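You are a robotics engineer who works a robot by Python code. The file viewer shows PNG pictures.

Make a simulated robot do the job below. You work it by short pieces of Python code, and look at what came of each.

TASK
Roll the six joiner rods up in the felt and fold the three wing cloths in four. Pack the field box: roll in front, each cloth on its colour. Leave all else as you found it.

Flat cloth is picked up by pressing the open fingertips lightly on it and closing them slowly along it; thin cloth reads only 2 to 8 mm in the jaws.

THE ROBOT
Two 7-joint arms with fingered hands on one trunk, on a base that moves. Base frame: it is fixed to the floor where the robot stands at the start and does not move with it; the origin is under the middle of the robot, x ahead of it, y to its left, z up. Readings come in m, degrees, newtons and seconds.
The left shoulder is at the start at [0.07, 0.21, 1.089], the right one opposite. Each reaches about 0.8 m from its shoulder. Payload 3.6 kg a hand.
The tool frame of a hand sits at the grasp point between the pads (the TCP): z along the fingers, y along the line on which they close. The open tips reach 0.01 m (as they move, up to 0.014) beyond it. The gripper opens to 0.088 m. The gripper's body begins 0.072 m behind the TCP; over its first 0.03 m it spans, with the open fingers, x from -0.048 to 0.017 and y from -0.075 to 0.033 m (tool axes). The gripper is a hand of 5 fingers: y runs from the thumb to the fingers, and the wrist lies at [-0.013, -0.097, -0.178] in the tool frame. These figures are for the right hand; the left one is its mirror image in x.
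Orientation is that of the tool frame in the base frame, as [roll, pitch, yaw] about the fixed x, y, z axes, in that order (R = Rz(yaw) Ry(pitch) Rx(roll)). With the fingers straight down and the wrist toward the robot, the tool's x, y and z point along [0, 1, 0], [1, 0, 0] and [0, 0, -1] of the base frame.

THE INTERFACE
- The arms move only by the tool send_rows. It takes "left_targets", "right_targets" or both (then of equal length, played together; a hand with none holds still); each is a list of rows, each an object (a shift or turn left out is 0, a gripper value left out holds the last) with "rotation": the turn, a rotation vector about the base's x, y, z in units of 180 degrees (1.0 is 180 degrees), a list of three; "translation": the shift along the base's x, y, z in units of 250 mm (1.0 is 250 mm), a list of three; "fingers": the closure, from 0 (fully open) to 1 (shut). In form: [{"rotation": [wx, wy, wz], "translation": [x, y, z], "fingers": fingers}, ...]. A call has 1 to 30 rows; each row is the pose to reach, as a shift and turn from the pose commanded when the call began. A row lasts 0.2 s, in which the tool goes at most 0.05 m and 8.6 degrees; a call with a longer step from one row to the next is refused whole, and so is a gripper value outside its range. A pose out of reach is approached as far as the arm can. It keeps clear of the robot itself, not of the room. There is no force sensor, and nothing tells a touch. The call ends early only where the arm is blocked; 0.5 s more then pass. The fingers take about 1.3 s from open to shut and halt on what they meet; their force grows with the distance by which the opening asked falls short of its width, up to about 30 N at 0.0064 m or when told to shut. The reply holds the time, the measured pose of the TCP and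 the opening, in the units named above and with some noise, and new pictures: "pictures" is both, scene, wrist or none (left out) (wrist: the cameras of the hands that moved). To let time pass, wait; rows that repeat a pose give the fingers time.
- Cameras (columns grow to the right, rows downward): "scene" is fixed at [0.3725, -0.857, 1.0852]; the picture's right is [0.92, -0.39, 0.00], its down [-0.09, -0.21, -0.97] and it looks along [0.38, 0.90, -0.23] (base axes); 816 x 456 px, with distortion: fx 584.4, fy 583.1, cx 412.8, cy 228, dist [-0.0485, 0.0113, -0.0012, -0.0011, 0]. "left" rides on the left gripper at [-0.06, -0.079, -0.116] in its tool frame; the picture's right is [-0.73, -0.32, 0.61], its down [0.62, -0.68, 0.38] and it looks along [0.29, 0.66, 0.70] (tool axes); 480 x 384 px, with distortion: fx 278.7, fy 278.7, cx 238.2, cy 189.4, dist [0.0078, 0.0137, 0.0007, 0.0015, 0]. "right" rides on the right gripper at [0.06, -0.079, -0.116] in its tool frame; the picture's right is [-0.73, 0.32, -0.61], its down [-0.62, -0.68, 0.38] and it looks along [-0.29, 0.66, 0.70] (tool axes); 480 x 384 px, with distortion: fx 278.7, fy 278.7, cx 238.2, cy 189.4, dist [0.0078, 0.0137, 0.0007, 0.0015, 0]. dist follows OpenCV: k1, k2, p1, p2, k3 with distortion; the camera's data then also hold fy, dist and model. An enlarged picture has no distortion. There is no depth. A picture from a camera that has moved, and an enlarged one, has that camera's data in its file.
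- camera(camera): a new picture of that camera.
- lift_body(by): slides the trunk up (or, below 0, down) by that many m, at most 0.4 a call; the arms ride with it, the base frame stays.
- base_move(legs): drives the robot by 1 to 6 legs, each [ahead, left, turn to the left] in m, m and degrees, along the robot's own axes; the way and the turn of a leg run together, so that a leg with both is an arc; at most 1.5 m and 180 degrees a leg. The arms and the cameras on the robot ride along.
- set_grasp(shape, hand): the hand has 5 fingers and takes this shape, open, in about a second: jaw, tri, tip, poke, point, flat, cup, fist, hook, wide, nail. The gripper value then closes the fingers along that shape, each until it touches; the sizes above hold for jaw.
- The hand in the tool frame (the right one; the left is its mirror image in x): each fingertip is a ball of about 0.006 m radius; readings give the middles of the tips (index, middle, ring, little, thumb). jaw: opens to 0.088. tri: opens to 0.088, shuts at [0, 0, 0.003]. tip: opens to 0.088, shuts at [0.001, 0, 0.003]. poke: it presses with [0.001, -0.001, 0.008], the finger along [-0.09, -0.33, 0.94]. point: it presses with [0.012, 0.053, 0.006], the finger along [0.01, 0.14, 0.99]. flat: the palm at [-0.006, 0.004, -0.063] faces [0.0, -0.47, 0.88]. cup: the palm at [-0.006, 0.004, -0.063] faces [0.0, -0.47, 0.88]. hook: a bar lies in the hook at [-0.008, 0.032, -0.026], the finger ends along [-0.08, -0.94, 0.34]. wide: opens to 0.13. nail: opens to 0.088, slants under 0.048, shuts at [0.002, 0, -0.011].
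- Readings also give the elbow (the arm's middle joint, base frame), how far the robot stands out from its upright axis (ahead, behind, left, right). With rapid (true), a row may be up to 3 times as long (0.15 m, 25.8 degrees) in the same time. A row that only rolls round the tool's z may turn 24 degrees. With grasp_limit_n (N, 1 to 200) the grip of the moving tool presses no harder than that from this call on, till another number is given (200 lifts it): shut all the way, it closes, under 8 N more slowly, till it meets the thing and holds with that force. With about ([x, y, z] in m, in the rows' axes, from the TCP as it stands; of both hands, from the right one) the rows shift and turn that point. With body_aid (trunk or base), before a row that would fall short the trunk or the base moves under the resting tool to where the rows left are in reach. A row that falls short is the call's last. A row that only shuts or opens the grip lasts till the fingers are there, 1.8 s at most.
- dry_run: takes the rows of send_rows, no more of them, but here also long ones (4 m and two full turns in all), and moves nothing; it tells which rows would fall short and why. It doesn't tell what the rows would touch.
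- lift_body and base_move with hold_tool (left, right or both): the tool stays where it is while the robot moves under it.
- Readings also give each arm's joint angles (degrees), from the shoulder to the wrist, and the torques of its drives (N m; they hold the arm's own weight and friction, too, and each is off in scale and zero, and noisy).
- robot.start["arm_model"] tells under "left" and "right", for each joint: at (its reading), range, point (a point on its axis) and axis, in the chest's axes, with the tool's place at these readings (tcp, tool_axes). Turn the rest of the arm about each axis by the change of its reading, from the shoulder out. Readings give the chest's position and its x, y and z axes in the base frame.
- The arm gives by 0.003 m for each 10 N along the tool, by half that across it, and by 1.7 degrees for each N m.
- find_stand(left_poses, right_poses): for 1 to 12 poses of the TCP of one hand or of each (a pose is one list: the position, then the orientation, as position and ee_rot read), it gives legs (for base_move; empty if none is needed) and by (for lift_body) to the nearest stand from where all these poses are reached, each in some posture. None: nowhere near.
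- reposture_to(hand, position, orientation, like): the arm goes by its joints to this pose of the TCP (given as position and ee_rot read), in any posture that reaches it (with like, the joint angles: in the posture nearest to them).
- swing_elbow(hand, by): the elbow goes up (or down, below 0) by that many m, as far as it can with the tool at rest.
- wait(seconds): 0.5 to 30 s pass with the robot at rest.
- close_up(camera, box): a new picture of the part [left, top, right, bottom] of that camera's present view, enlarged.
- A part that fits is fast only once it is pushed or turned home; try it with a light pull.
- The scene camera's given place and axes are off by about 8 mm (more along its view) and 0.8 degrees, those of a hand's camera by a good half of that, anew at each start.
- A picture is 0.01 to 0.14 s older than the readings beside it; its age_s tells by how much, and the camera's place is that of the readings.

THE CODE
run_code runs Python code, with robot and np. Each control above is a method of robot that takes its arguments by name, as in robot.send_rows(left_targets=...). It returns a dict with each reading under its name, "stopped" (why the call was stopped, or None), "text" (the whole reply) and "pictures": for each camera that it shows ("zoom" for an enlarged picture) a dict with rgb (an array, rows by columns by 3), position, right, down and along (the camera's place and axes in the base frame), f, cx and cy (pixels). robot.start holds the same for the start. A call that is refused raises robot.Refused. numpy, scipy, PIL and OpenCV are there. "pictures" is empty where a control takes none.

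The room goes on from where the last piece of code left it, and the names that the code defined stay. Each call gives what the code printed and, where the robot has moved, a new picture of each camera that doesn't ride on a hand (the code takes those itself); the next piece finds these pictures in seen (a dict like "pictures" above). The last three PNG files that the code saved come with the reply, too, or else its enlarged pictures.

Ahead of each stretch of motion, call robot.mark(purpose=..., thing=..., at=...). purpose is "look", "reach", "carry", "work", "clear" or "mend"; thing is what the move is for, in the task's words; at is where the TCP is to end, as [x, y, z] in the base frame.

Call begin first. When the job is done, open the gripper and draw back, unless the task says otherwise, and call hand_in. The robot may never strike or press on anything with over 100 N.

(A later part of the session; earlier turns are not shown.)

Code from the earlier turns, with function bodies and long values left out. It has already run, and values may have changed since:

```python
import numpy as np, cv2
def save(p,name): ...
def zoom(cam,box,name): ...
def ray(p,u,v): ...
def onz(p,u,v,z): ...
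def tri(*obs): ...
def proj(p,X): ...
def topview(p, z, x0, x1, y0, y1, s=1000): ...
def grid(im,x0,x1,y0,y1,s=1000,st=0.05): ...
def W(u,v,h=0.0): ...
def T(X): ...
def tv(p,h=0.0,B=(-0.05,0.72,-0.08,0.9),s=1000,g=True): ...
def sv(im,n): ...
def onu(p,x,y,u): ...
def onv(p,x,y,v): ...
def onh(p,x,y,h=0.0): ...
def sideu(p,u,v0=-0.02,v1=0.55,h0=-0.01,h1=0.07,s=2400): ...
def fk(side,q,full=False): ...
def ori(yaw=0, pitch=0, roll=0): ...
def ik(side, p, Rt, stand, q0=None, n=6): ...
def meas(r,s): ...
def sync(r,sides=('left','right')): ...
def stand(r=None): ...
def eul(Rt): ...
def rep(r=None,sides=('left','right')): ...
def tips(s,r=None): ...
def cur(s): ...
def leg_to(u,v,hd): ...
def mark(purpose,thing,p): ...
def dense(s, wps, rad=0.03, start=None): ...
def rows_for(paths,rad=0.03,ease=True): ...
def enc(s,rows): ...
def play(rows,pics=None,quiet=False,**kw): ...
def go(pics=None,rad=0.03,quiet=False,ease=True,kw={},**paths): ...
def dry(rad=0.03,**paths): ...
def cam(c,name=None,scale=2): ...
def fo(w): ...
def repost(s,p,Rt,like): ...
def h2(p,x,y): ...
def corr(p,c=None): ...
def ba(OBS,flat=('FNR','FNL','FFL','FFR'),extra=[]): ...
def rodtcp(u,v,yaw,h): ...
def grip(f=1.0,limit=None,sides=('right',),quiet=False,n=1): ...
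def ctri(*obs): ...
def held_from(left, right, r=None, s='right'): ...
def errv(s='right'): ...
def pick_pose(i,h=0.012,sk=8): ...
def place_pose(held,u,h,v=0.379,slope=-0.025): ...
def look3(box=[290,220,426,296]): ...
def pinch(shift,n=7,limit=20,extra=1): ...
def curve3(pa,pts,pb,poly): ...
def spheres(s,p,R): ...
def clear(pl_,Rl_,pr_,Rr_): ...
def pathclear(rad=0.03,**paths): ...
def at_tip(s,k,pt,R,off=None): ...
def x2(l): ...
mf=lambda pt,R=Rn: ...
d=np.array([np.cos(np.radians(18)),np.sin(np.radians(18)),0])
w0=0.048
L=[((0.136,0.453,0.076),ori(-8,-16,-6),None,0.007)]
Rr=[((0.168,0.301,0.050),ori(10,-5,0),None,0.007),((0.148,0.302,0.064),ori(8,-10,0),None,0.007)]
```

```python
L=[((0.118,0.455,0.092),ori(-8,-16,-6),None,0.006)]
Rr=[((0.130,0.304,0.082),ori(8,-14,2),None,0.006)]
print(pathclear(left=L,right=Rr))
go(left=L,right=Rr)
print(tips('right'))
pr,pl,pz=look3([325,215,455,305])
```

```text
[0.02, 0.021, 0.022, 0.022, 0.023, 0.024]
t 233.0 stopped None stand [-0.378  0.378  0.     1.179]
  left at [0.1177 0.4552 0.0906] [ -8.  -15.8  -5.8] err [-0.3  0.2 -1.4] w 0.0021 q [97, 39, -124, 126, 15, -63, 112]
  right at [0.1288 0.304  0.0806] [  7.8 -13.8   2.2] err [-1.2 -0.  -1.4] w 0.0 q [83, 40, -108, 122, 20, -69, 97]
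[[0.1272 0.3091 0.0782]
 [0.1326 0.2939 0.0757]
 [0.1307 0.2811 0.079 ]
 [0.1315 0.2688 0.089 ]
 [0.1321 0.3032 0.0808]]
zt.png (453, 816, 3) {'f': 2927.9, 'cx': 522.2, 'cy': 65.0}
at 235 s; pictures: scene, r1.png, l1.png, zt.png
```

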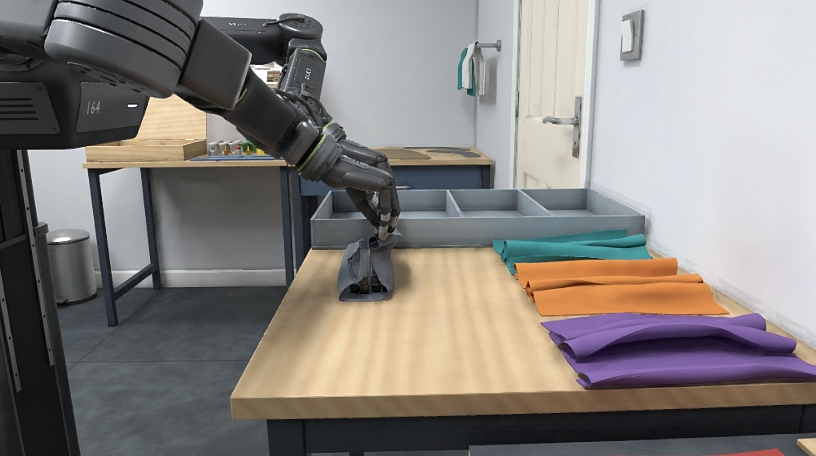

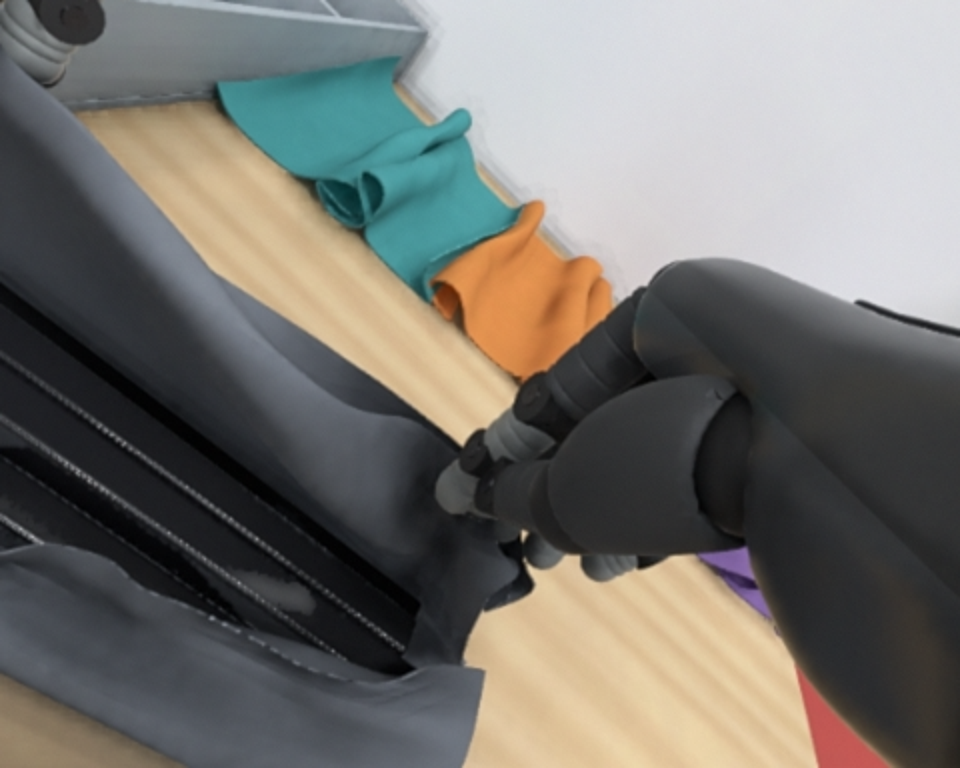

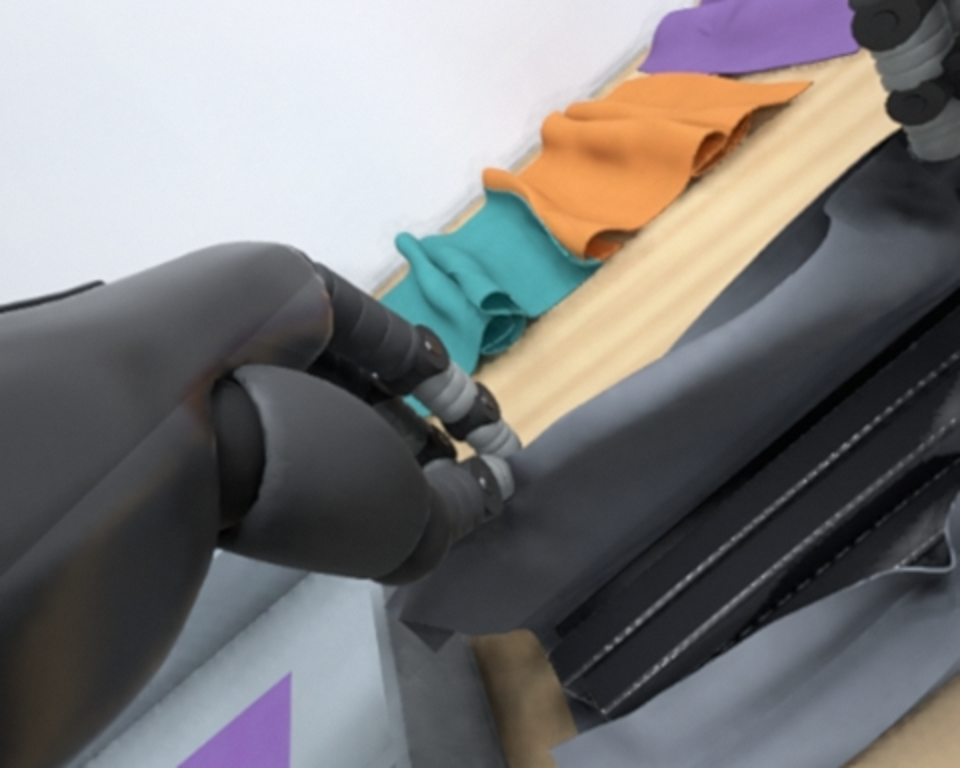

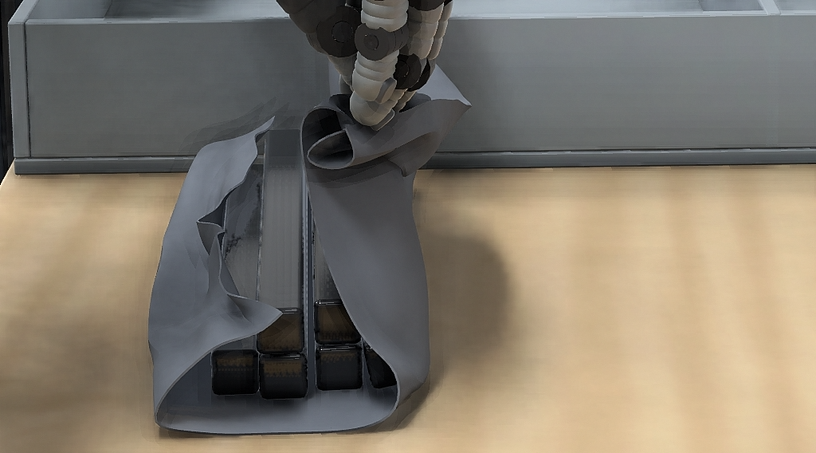

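```python
L=[((0.122,0.455,0.112),None,None,0.005)]
Rr=[((0.134,0.304,0.103),None,None,0.005)]
go(left=L,right=Rr)
pr,pl,pz=look3([325,215,455,305])
```

```text
t 240.9 stopped None stand [-0.378  0.378  0.     1.18 ]
  left at [0.1213 0.4543 0.1111] [ -8.  -15.9  -5.8] err [-0.7 -0.7 -0.9] w 0.0021 q [100, 39, -124, 127, 19, -62, 110]
  right at [0.1326 0.3046 0.1008] [  7.9 -13.7   2.2] err [-1.4  0.6 -2.2] w 0.0 q [86, 40, -107, 123, 23, -70, 95]
zt.png (453, 816, 3) {'f': 2927.9, 'cx': 522.2, 'cy': 65.0}
at 243 s; pictures: scene, r1.png, l1.png, zt.png
```

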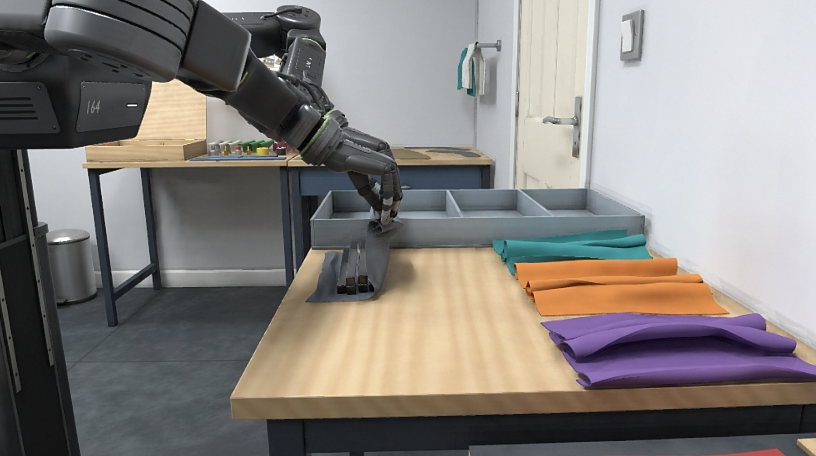

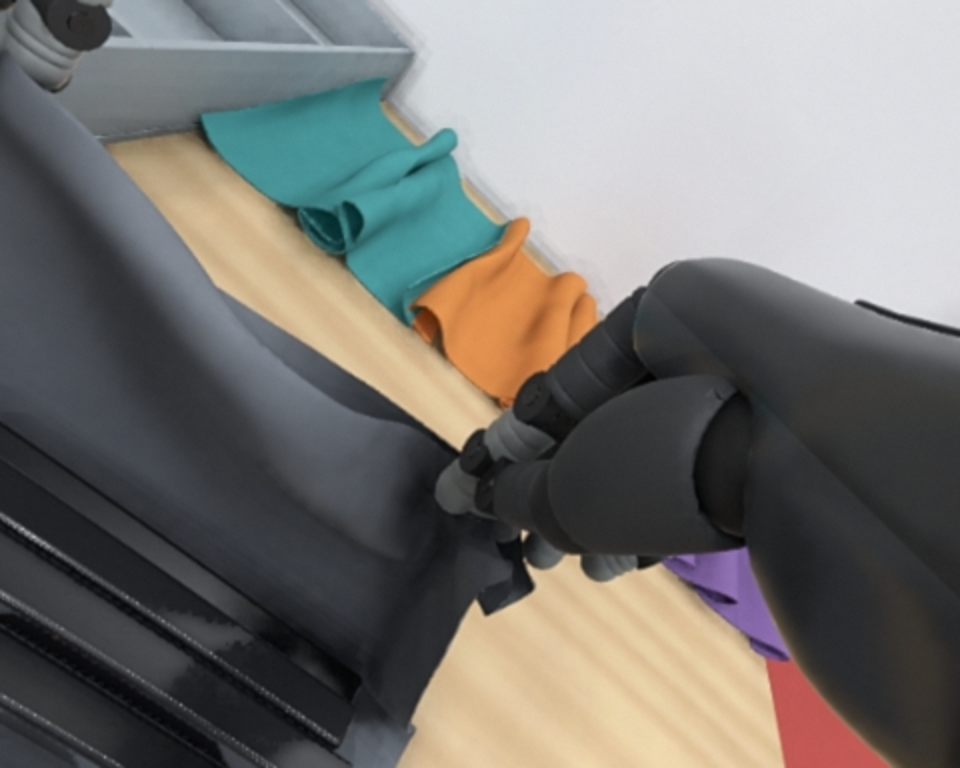

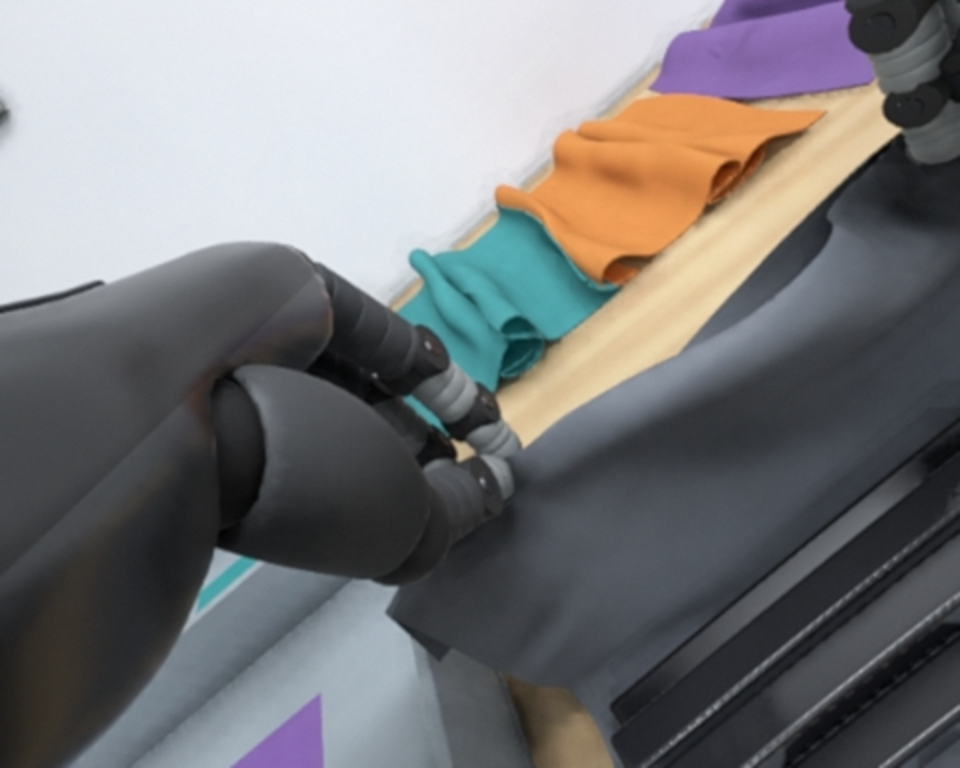

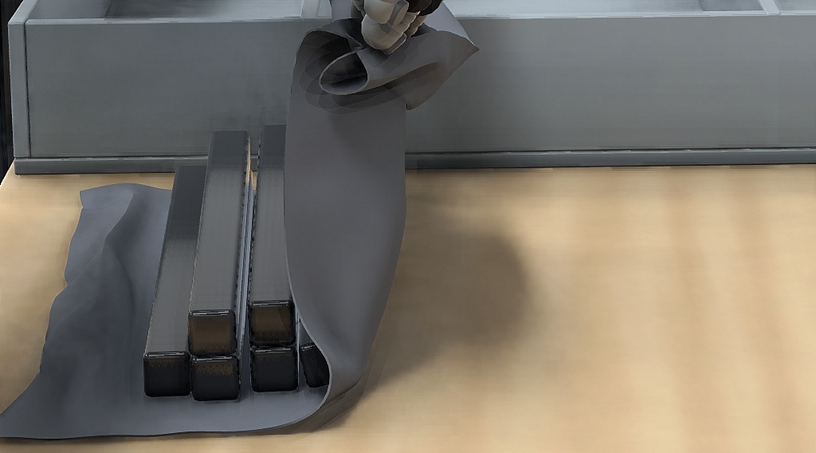

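```python
z=zoom('scene',[295,200,425,310],'zt.png'); z['cam']='scene'
z2=zoom('scene',[355,205,415,250],'zt2.png')
for nm,(x,y),h in [('nr corner',(0,414),0.008),('nl corner',(80,191),0.006),('n mid',(52,305),0.004),('rod r near',(145,396),0.002),('rod l near',(176,167),0.014),('top l',(214,131),0.026),('top r',(190,311),0.026)]:
    print(nm,onh(corr(pz),x,y,h).round(3))
```

```text
zt.png (453, 816, 3) {'f': 2392.5, 'cx': 624.6, 'cy': 115.0}
zt2.png (453, 816, 3) {'f': 5861.3, 'cx': 686.8, 'cy': 231.2}
nr corner [0.034 0.246 0.008]
nl corner [0.027 0.471 0.006]
n mid [0.033 0.352 0.004]
rod r near [0.068 0.276 0.002]
rod l near [0.059 0.471 0.014]
top l [0.072 0.472 0.026]
top r [0.081 0.276 0.026]
at 243 s; pictures: zt.png, zt2.png
```

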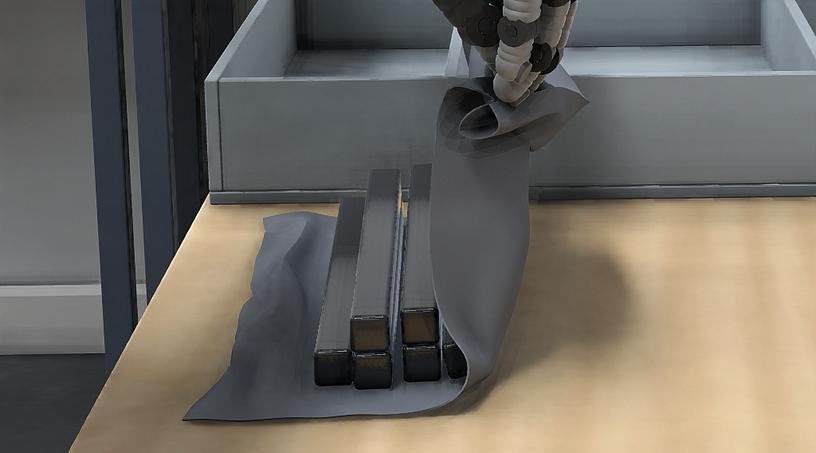

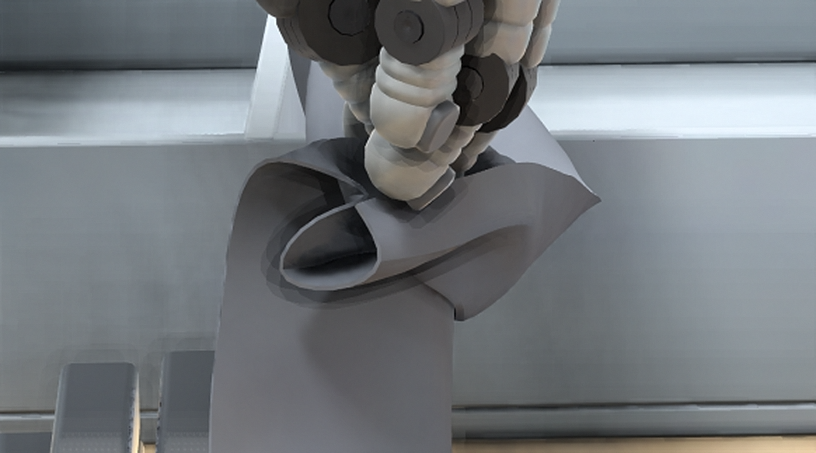

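```python
mark('mend','felt',(0.218,0.30,0.02))
L=[((0.185,0.455,0.088),ori(-10,-20,-6),None,0.022),((0.232,0.455,0.048),ori(-10,-22,-6),None,0.015),((0.226,0.455,0.02),ori(-10,-18,-4),None,0.012)]
Rr=[((0.190,0.300,0.082),ori(10,-18,2),None,0.022),((0.230,0.295,0.045),ori(10,-22,2),None,0.015),((0.226,0.295,0.018),ori(10,-18,2),None,0.012)]
print(pathclear(left=L,right=Rr)); dry(left=L,right=Rr)
go(left=L,right=Rr,rad=0.02)
L=[((0.236,0.455,0.018),ori(-10,-4,-4),fo(0.04),0.004)]
Rr=[((0.238,0.295,0.016),ori(10,-3,2),fo(0.04),0.004)]
go(left=L,right=Rr,ease=False)
pr,pl,pz=look3([300,220,500,330])
```

```text
[0.026, 0.03, 0.034, 0.038, 0.039, 0.04, 0.042, 0.043, 0.041, 0.038, 0.037]
11 rows: every row is in reach
left fingertips at the last pose, as now bent (base frame): [[0.788, -0.034, 0.84], [0.792, -0.017, 0.84], [0.797, -0.004, 0.84], [0.804, 0.008, 0.849], [0.783, -0.024, 0.842]]
right fingertips at the last pose, as now bent (base frame): [[0.723, -0.163, 0.837], [0.723, -0.18, 0.834], [0.717, -0.191, 0.838], [0.713, -0.203, 0.847], [0.725, -0.17, 0.839]]
t 245.6 stopped None stand [-0.378  0.378  0.     1.181]
  left at [0.2259 0.4537 0.0183] [ -9.8 -18.3  -4. ] err [-0.1 -1.3 -1.7] w 0.0021 q [87, 29, -124, 95, 9, -45, 112]
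  right at [0.2251 0.2973 0.017 ] [ 10.2 -18.    2.1] err [-0.9  2.3 -1. ] w 0.0 q [76, 33, -109, 96, 10, -49, 96]
t 247.2 stopped None stand [-0.378  0.378  0.     1.18 ]
  left at [0.2359 0.4543 0.0174] [-9.8 -4.2 -3.8] err [-0.1 -0.7 -0.6] w 0.0375 q [93, 23, -127, 86, 42, -35, 92]
  right at [0.2357 0.2957 0.0154] [10.  -3.   1.9] err [-2.3  0.7 -0.6] w 0.0381 q [84, 27, -113, 85, 43, -43, 78]
zt.png (453, 816, 3) {'f': 2376.7, 'cx': 460.1, 'cy': 34.0}
at 247 s; pictures: scene, r1.png, l1.png, zt.png
```

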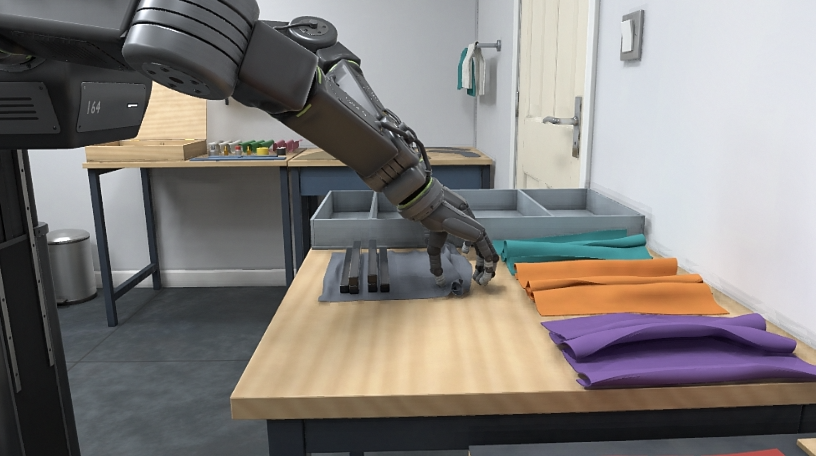

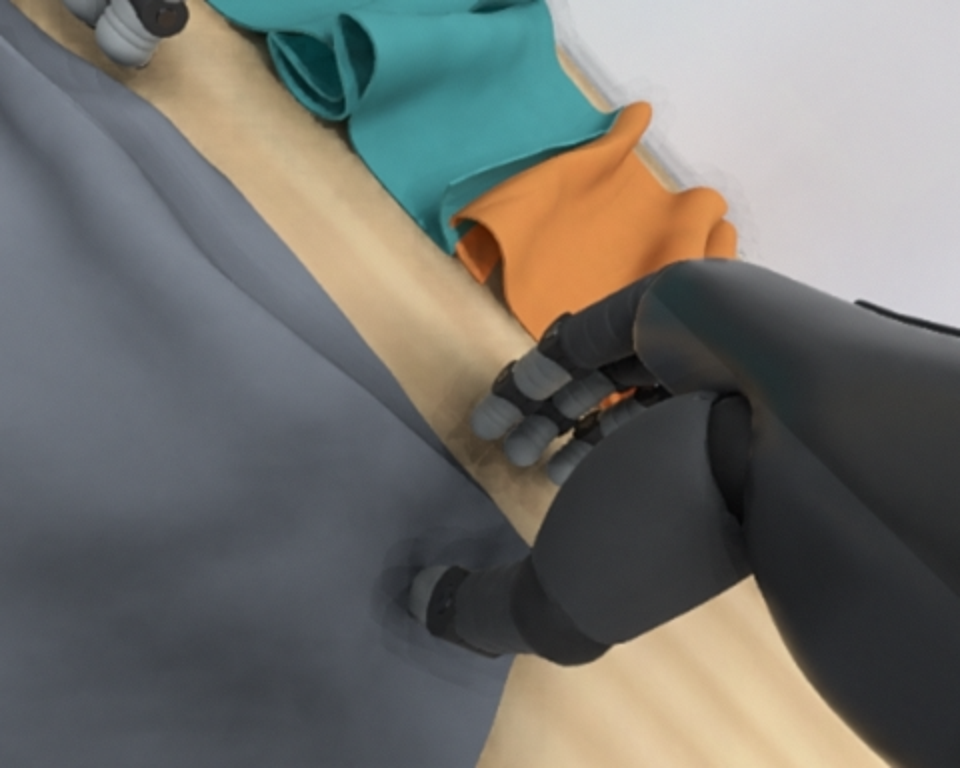

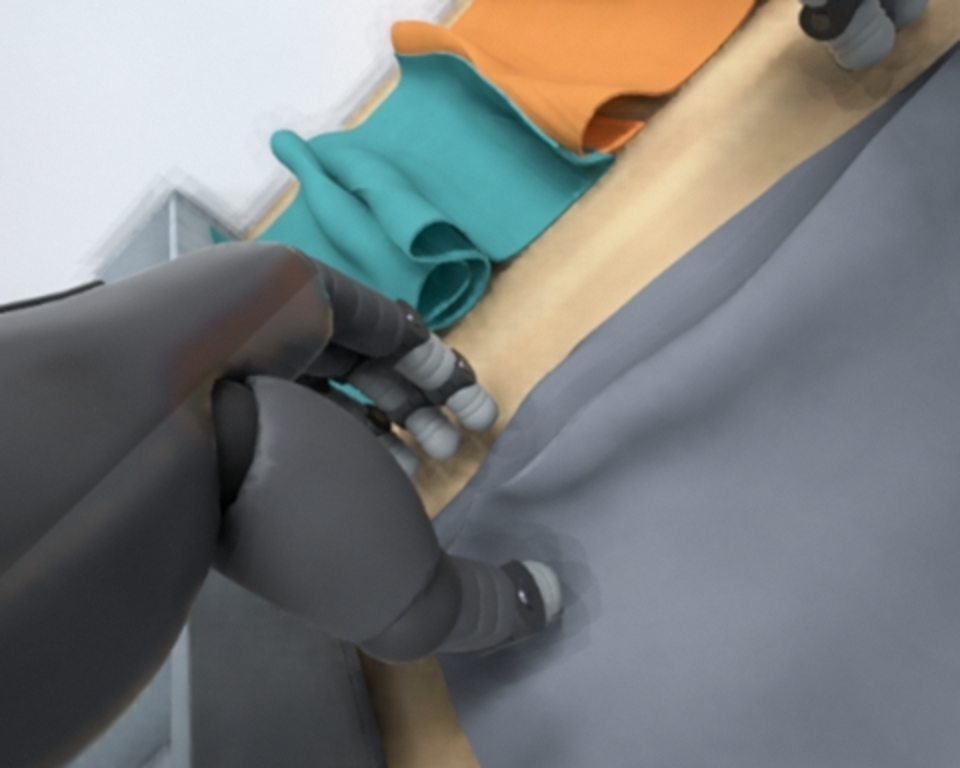

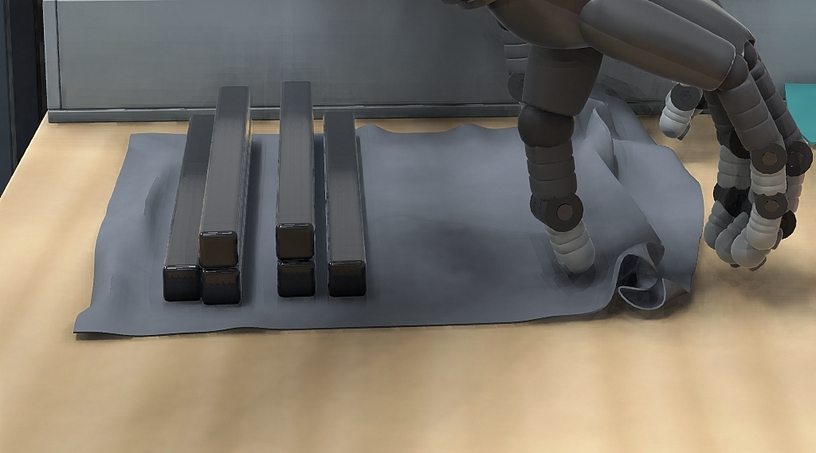

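```python
z=zoom('scene',[435,250,495,305],'zt.png'); z['cam']='scene'
for nm,(x,y),h in [('nr corner',(75,333),0.002),('nl corner',(131,134),0.002),('rod1 r',(164,300),0.002),('rod1 l',(190,116),0.014),('rod4 r',(366,295),0.002),('rod4 l',(354,113),0.014)]:
    print(nm,onh(corr(pz),x,y,h).round(3))
print(tips('left'),tips('right'))
```

```text
zt.png (453, 816, 3) {'f': 4777.8, 'cx': -20.0, 'cy': -180.4}
nr corner [0.046 0.248 0.002]
nl corner [0.037 0.489 0.002]
rod1 r [0.072 0.279 0.002]
rod1 l [0.063 0.472 0.014]
rod4 r [0.139 0.281 0.002]
rod4 l [0.131 0.474 0.014]
[[0.2602 0.4451 0.015 ]
 [0.2628 0.4583 0.0158]
 [0.2659 0.473  0.0183]
 [0.2688 0.4862 0.027 ]
 [0.2101 0.4587 0.0129]] [[0.2611 0.3048 0.0129]
 [0.2634 0.2918 0.0139]
 [0.2665 0.2778 0.0165]
 [0.2691 0.2648 0.0258]
 [0.2102 0.2911 0.0107]]
at 247 s; pictures: zt.png
```

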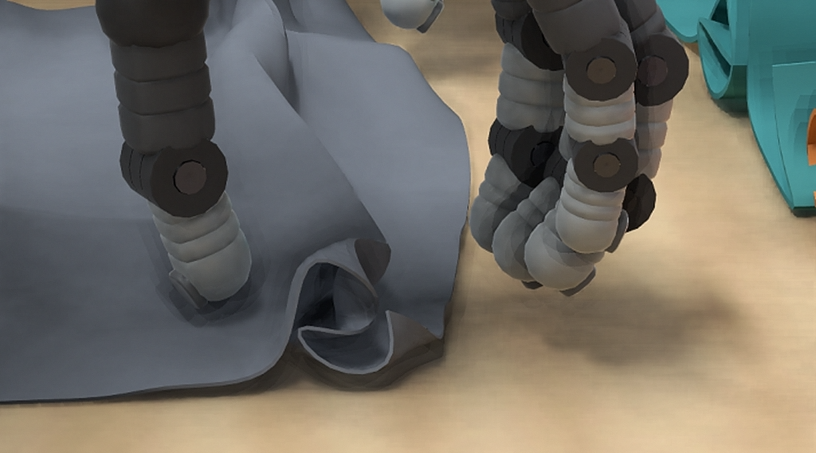

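```python
a=tv(corr(pl),0.004,(0.16,0.30,0.24,0.52),3000); b=tv(corr(pr),0.004,(0.16,0.30,0.24,0.52),3000)
sv(np.vstack([a,b]),'t1.png')
edge_l=[(435,520),(470,485),(500,435),(535,385),(580,345),(640,295),(700,245),(800,165),(880,110)]
edge_r=[(60,30),(130,85),(170,120),(230,185),(290,255),(350,320),(400,385),(440,440),(480,490)]
for X,e in curve3(pl,edge_l,pr,edge_r): print(X.round(3),e)
```

```text
[ 0.265  0.484 -0.01 ] 27.6
[ 0.259  0.464 -0.002] 7.7
[0.245 0.442 0.021] 0.0
[0.261 0.427 0.008] 0.5
[0.252 0.41  0.016] 0.0
[0.256 0.388 0.01 ] 0.0
[ 0.266  0.362 -0.003] 0.0
[0.256 0.333 0.004] 0.0
[ 0.257  0.305 -0.005] 0.0
at 247 s; pictures: t1.png
```

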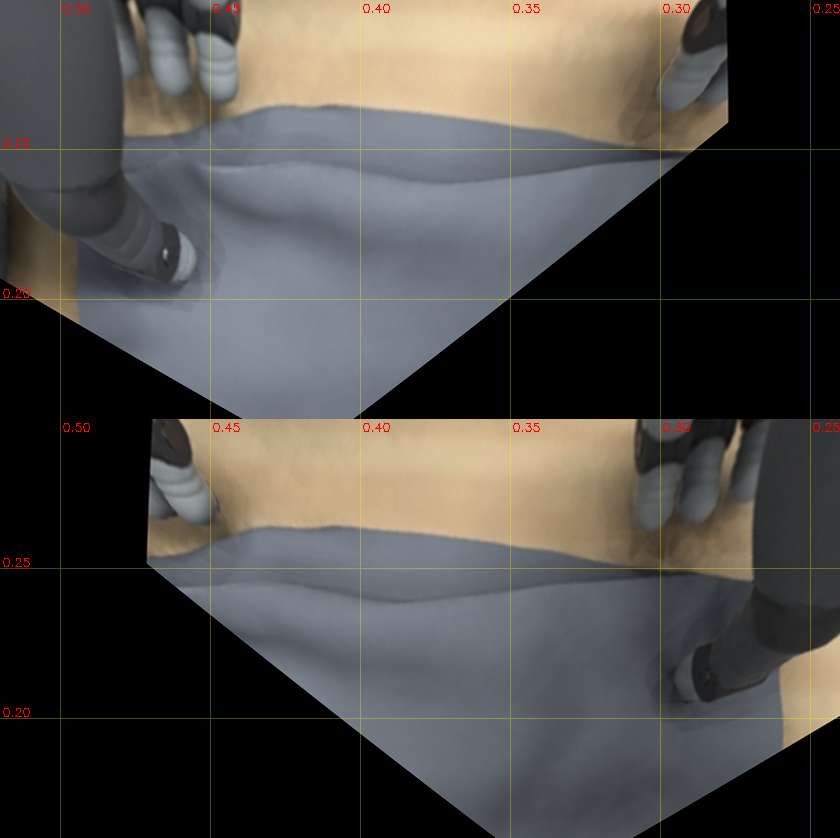

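```python
def dirv(y): return np.array([np.cos(np.radians(y)),np.sin(np.radians(y)),0])
def side_off(s,y): return (1 if s=='right' else -1)*np.array([-np.sin(np.radians(y)),np.cos(np.radians(y)),0])
mark('mend','felt',(0.24,0.32,0.009))
w0=0.046; w1=0.086; P={}
for s,idx,y,ro in (('left',(0.251,0.440),-10,-2),('right',(0.2485,0.326),10,2)):
    R=ori(y,-1,ro); dd=dirv(y)
    p=np.array([*idx,0])-dd*(w0/2+0.005)-side_off(s,y)*0.005
    P[s]=(p,R,dd)
A={s:[(P[s][0]+[0,0,0.028],P[s][1],fo(w0),0.015),(P[s][0]+[0,0,0.009],None,None,0.008)] for s in P}
print(pathclear(0.01,**A))
go(rad=0.01,**A)
print(tips('left'),tips('right'))
B={s:[(P[s][0]+P[s][2]*(w1-w0)/2+[0,0,0.0075],None,fo(w1),0.003)] for s in P}
go(ease=False,**B)
print(tips('left'),tips('right'))
pr,pl,pz=look3([310,220,510,330])
```

```text
[0.019, 0.002, -0.006, -0.006, -0.006]
t 248.8 stopped None stand [-0.378  0.378  0.     1.18 ]
  left at [0.224  0.45   0.0103] [-9.9 -1.2 -1.9] err [-0.3  0.2  1.3] w 0.0458 q [91, 23, -125, 86, 46, -39, 86]
  right at [0.2189 0.3161 0.0115] [10.  -1.1  2.3] err [-2.9 -0.1  2.5] w 0.0448 q [84, 25, -114, 86, 44, -45, 80]
[[0.2509 0.44   0.0071]
 [0.2544 0.4535 0.0077]
 [0.2568 0.4681 0.0105]
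 [0.2606 0.48   0.0195]
 [0.1944 0.4551 0.006 ]] [[0.2451 0.3266 0.0084]
 [0.2486 0.3122 0.0091]
 [0.251  0.2985 0.0107]
 [0.2557 0.285  0.0213]
 [0.1906 0.3111 0.0078]]
t 251.2 stopped None stand [-0.378  0.378  0.     1.18 ]
  left at [0.243  0.4468 0.0074] [-9.8 -1.1 -1.9] err [-1.   0.5 -0.1] w 0.0864 q [90, 20, -125, 80, 50, -37, 82]
  right at [0.2402 0.3225 0.01  ] [ 9.9 -1.3  2.1] err [-1.3  2.8  2.5] w 0.082 q [84, 22, -114, 80, 47, -43, 76]
[[0.2893 0.4327 0.0055]
 [0.2967 0.4469 0.005 ]
 [0.2952 0.4609 0.0076]
 [0.2952 0.4742 0.0232]
 [0.1933 0.4554 0.0058]] [[0.2835 0.3356 0.0074]
 [0.2917 0.3222 0.0073]
 [0.2936 0.3075 0.0112]
 [0.2931 0.2934 0.0243]
 [0.1907 0.3143 0.0081]]
zt.png (453, 816, 3) {'f': 2376.7, 'cx': 419.1, 'cy': 33.8}
at 253 s; pictures: scene, r1.png, l1.png, zt.png
```

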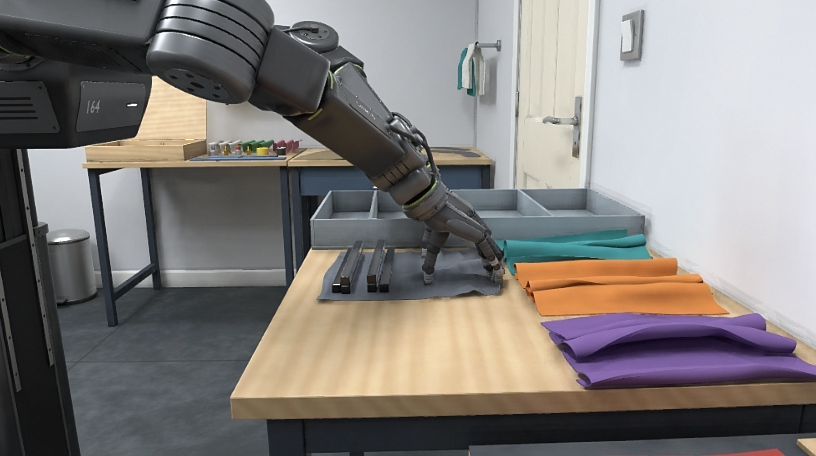

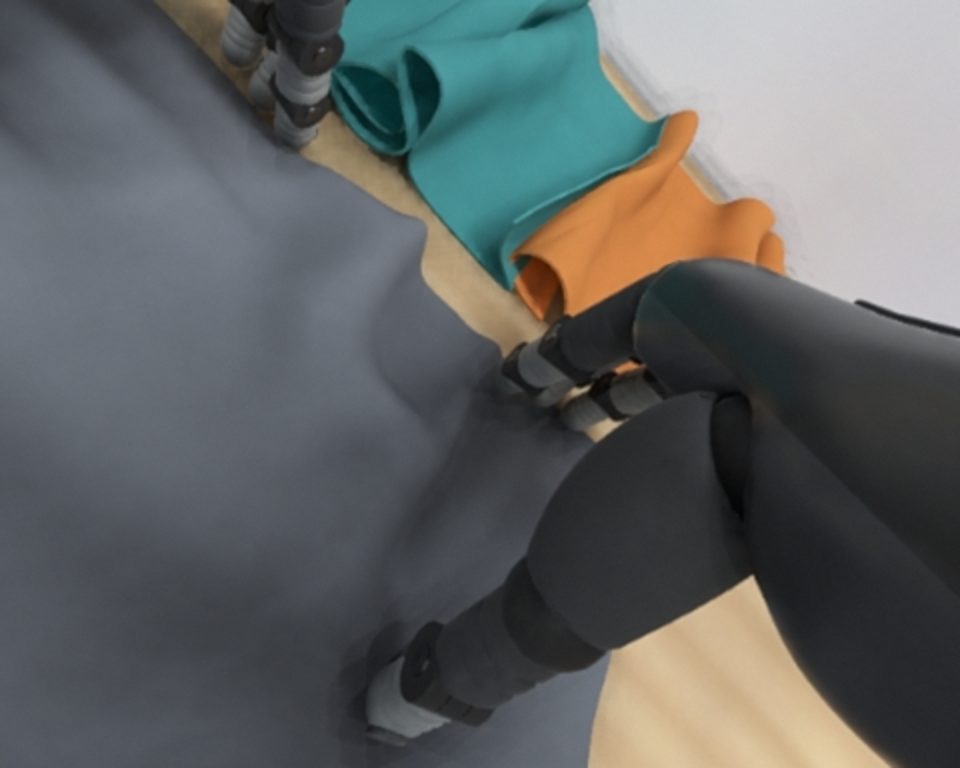

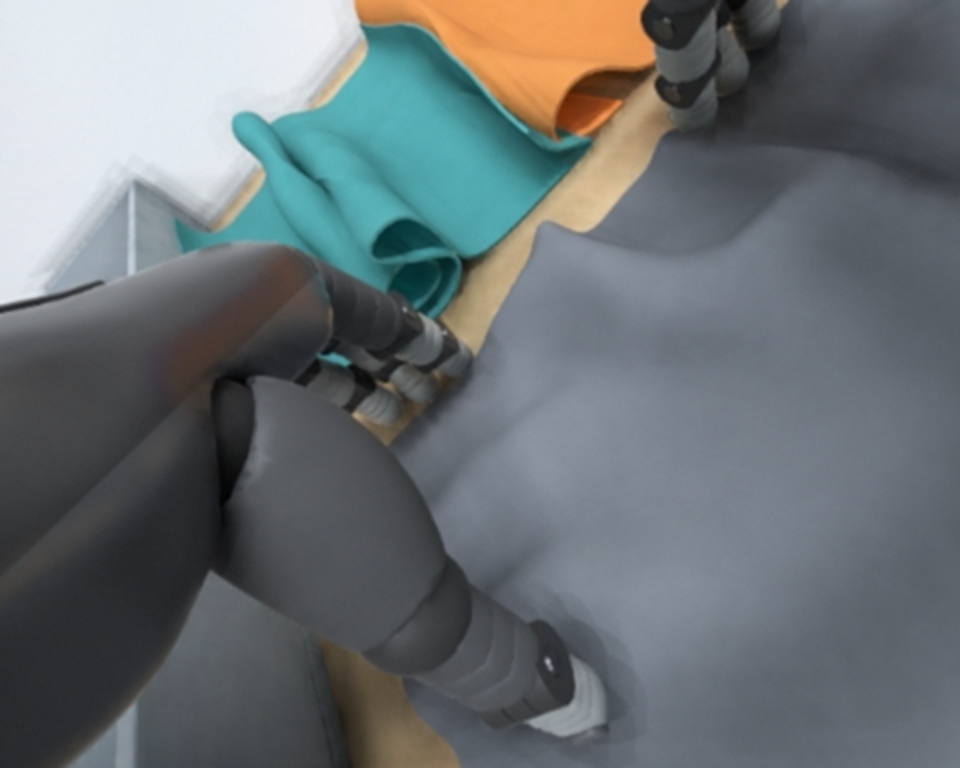

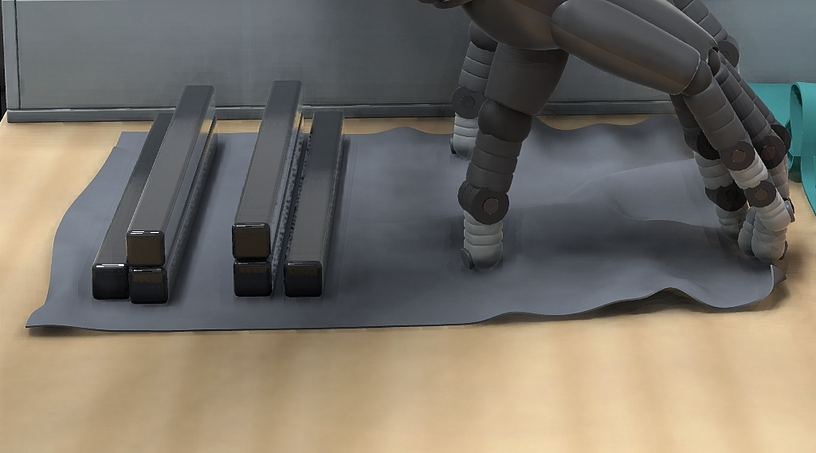

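```python
for nm,(x,y),h in [('nr corner',(26,326),0.002),('nl corner',(121,132),0.002),('rod1 r',(93,297),0.002),('rod1 l',(157,114),0.014),('rod4 r',(323,295),0.002),('rod4 l',(343,112),0.014)]:
    print(nm,onh(corr(pz),x,y,h).round(3))
def safe(m=0.004,rad=0.03,**paths):
    c=pathclear(rad,**paths); c0=clear(*cur('left'),*cur('right'))[0]
    print('clear',min(c))
    assert min(c)>=min(m,c0-0.001), c
TH_OPEN={'right':np.array([0,-0.05,0.001]),'left':np.array([0,-0.05,0.001])}
RP={'left':ori(-10,-12,-8),'right':ori(10,-12,8)}; VP={'left':0.455,'right':0.297}
def thp(s,u,h,v=None): return at_tip(s,4,(u,VP[s] if v is None else v,h),RP[s],TH_OPEN[s])
A={}
for s,sg in (('left',1),('right',-1)):
    p=cur(s)[0]
    A[s]=[(p+[0,sg*0.006,0.03],None,0.0,0.02),(thp(s,0.09,0.062),RP[s],0.0,0.045),(thp(s,0.046,0.045),RP[s],0.0,0.03),(thp(s,0.046,0.0105),RP[s],0.0,0.015)]
safe(rad=0.02,**A); dry(0.02,**A)
mark('reach','joiner rods',thp('right',0.046,0.0105))
go(rad=0.02,**A)
print(tips('left')[4],tips('right')[4])
pr,pl,pz=look3([300,220,500,330])
```

```text
nr corner [0.043 0.254 0.002]
nl corner [0.05  0.491 0.002]
rod1 r [0.061 0.282 0.002]
rod1 l [0.066 0.475 0.014]
rod4 r [0.138 0.281 0.002]
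rod4 l [0.143 0.475 0.014]
clear -0.009
9 rows: every row is in reach
left fingertips at the last pose, as now bent (base frame): [[0.694, -0.011, 0.851], [0.703, 0.001, 0.849], [0.71, 0.013, 0.85], [0.714, 0.029, 0.863], [0.618, 0.043, 0.831]]
right fingertips at the last pose, as now bent (base frame): [[0.651, -0.115, 0.85], [0.649, -0.128, 0.848], [0.648, -0.143, 0.85], [0.639, -0.157, 0.863], [0.56, -0.1, 0.832]]
t 257.8 stopped None stand [-0.378  0.378  0.     1.18 ]
  left at [0.0912 0.4462 0.0222] [-10.2 -12.1  -7.8] err [-2.8 -0.5  0.3] w 0.0802 q [84, 39, -122, 122, 8, -60, 111]
  right at [0.0925 0.3059 0.0223] [ 10.2 -11.9   7.8] err [-1.5  0.6  0.4] w 0.0807 q [76, 42, -113, 122, 8, -61, 104]
[0.0441 0.4554 0.0106] [0.0442 0.2978 0.0112]
zt.png (453, 816, 3) {'f': 2376.7, 'cx': 460.1, 'cy': 34.0}
at 260 s; pictures: scene, r1.png, l1.png, zt.png
```

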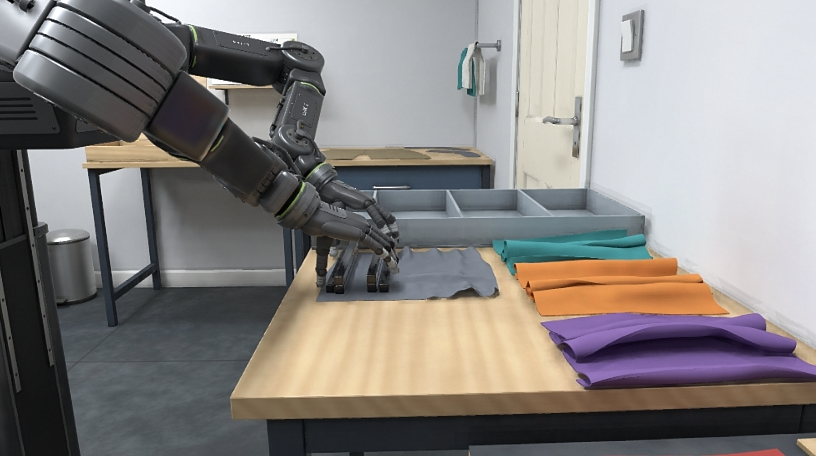

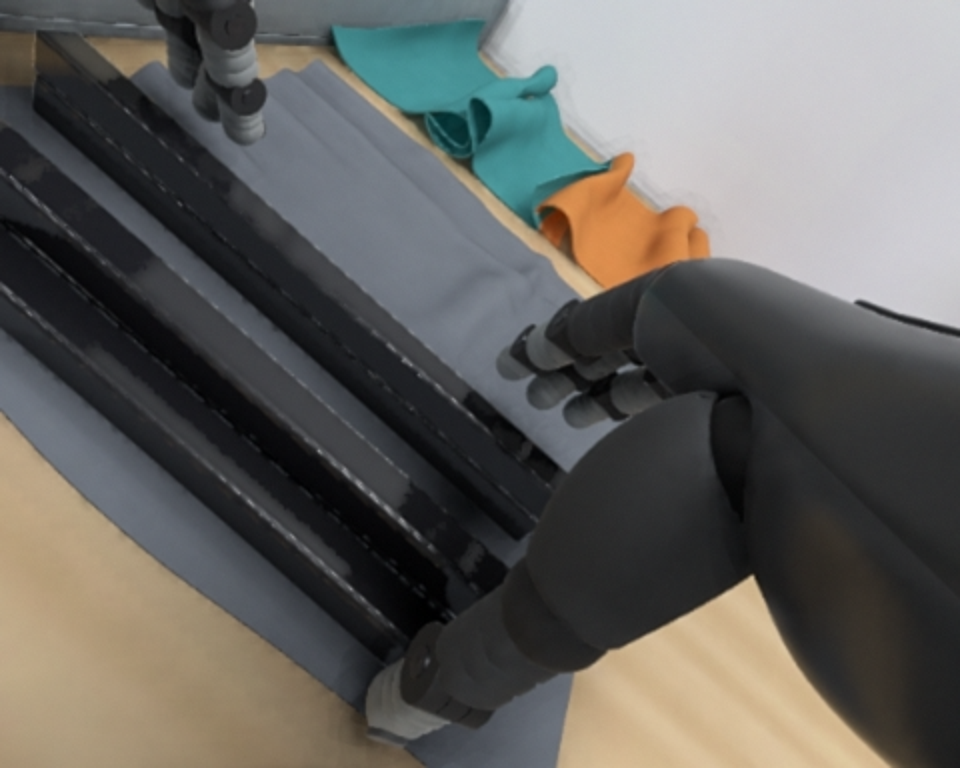

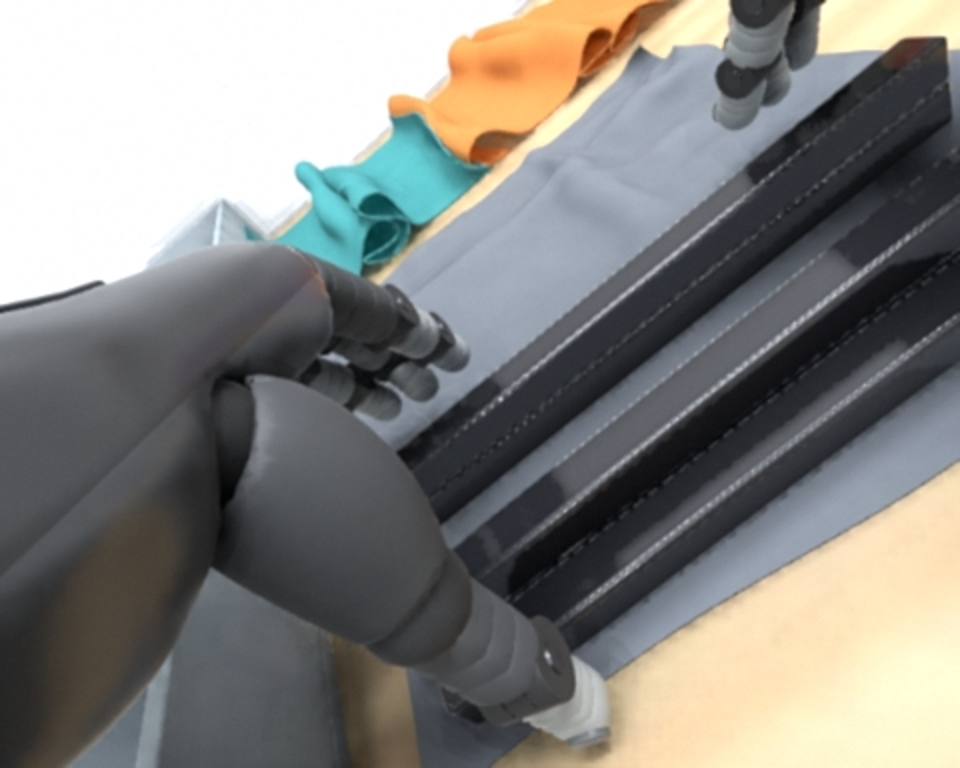

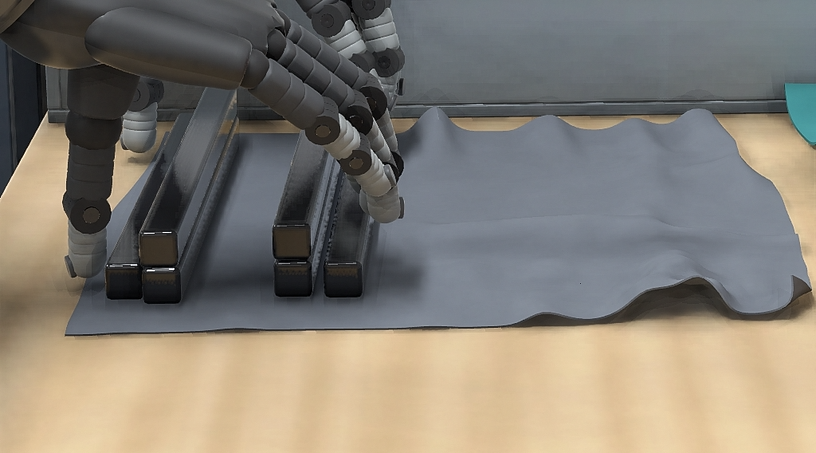

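```python
mark('work','joiner rods',thp('right',0.147,0.0098))
A={s:[(thp(s,0.147,0.0098),None,None,0.008)] for s in RP}
go(**A)
print(tips('left')[4],tips('right')[4])
pr,pl,pz=look3([300,220,500,330])
```

```text
t 263.7 stopped None stand [-0.378  0.378  0.     1.18 ]
  left at [0.1948 0.4469 0.0203] [-10.1 -12.   -7.8] err [-0.2  0.2 -0.9] w 0.0764 q [86, 32, -121, 100, 17, -44, 105]
  right at [0.1928 0.3067 0.0209] [ 10.1 -11.9   7.8] err [-2.2  1.4 -0.3] w 0.0839 q [80, 35, -112, 101, 19, -46, 97]
[0.1507 0.4538 0.0089] [0.1445 0.2986 0.0098]
zt.png (453, 816, 3) {'f': 2376.7, 'cx': 460.1, 'cy': 34.0}
at 266 s; pictures: scene, r1.png, l1.png, zt.png
```

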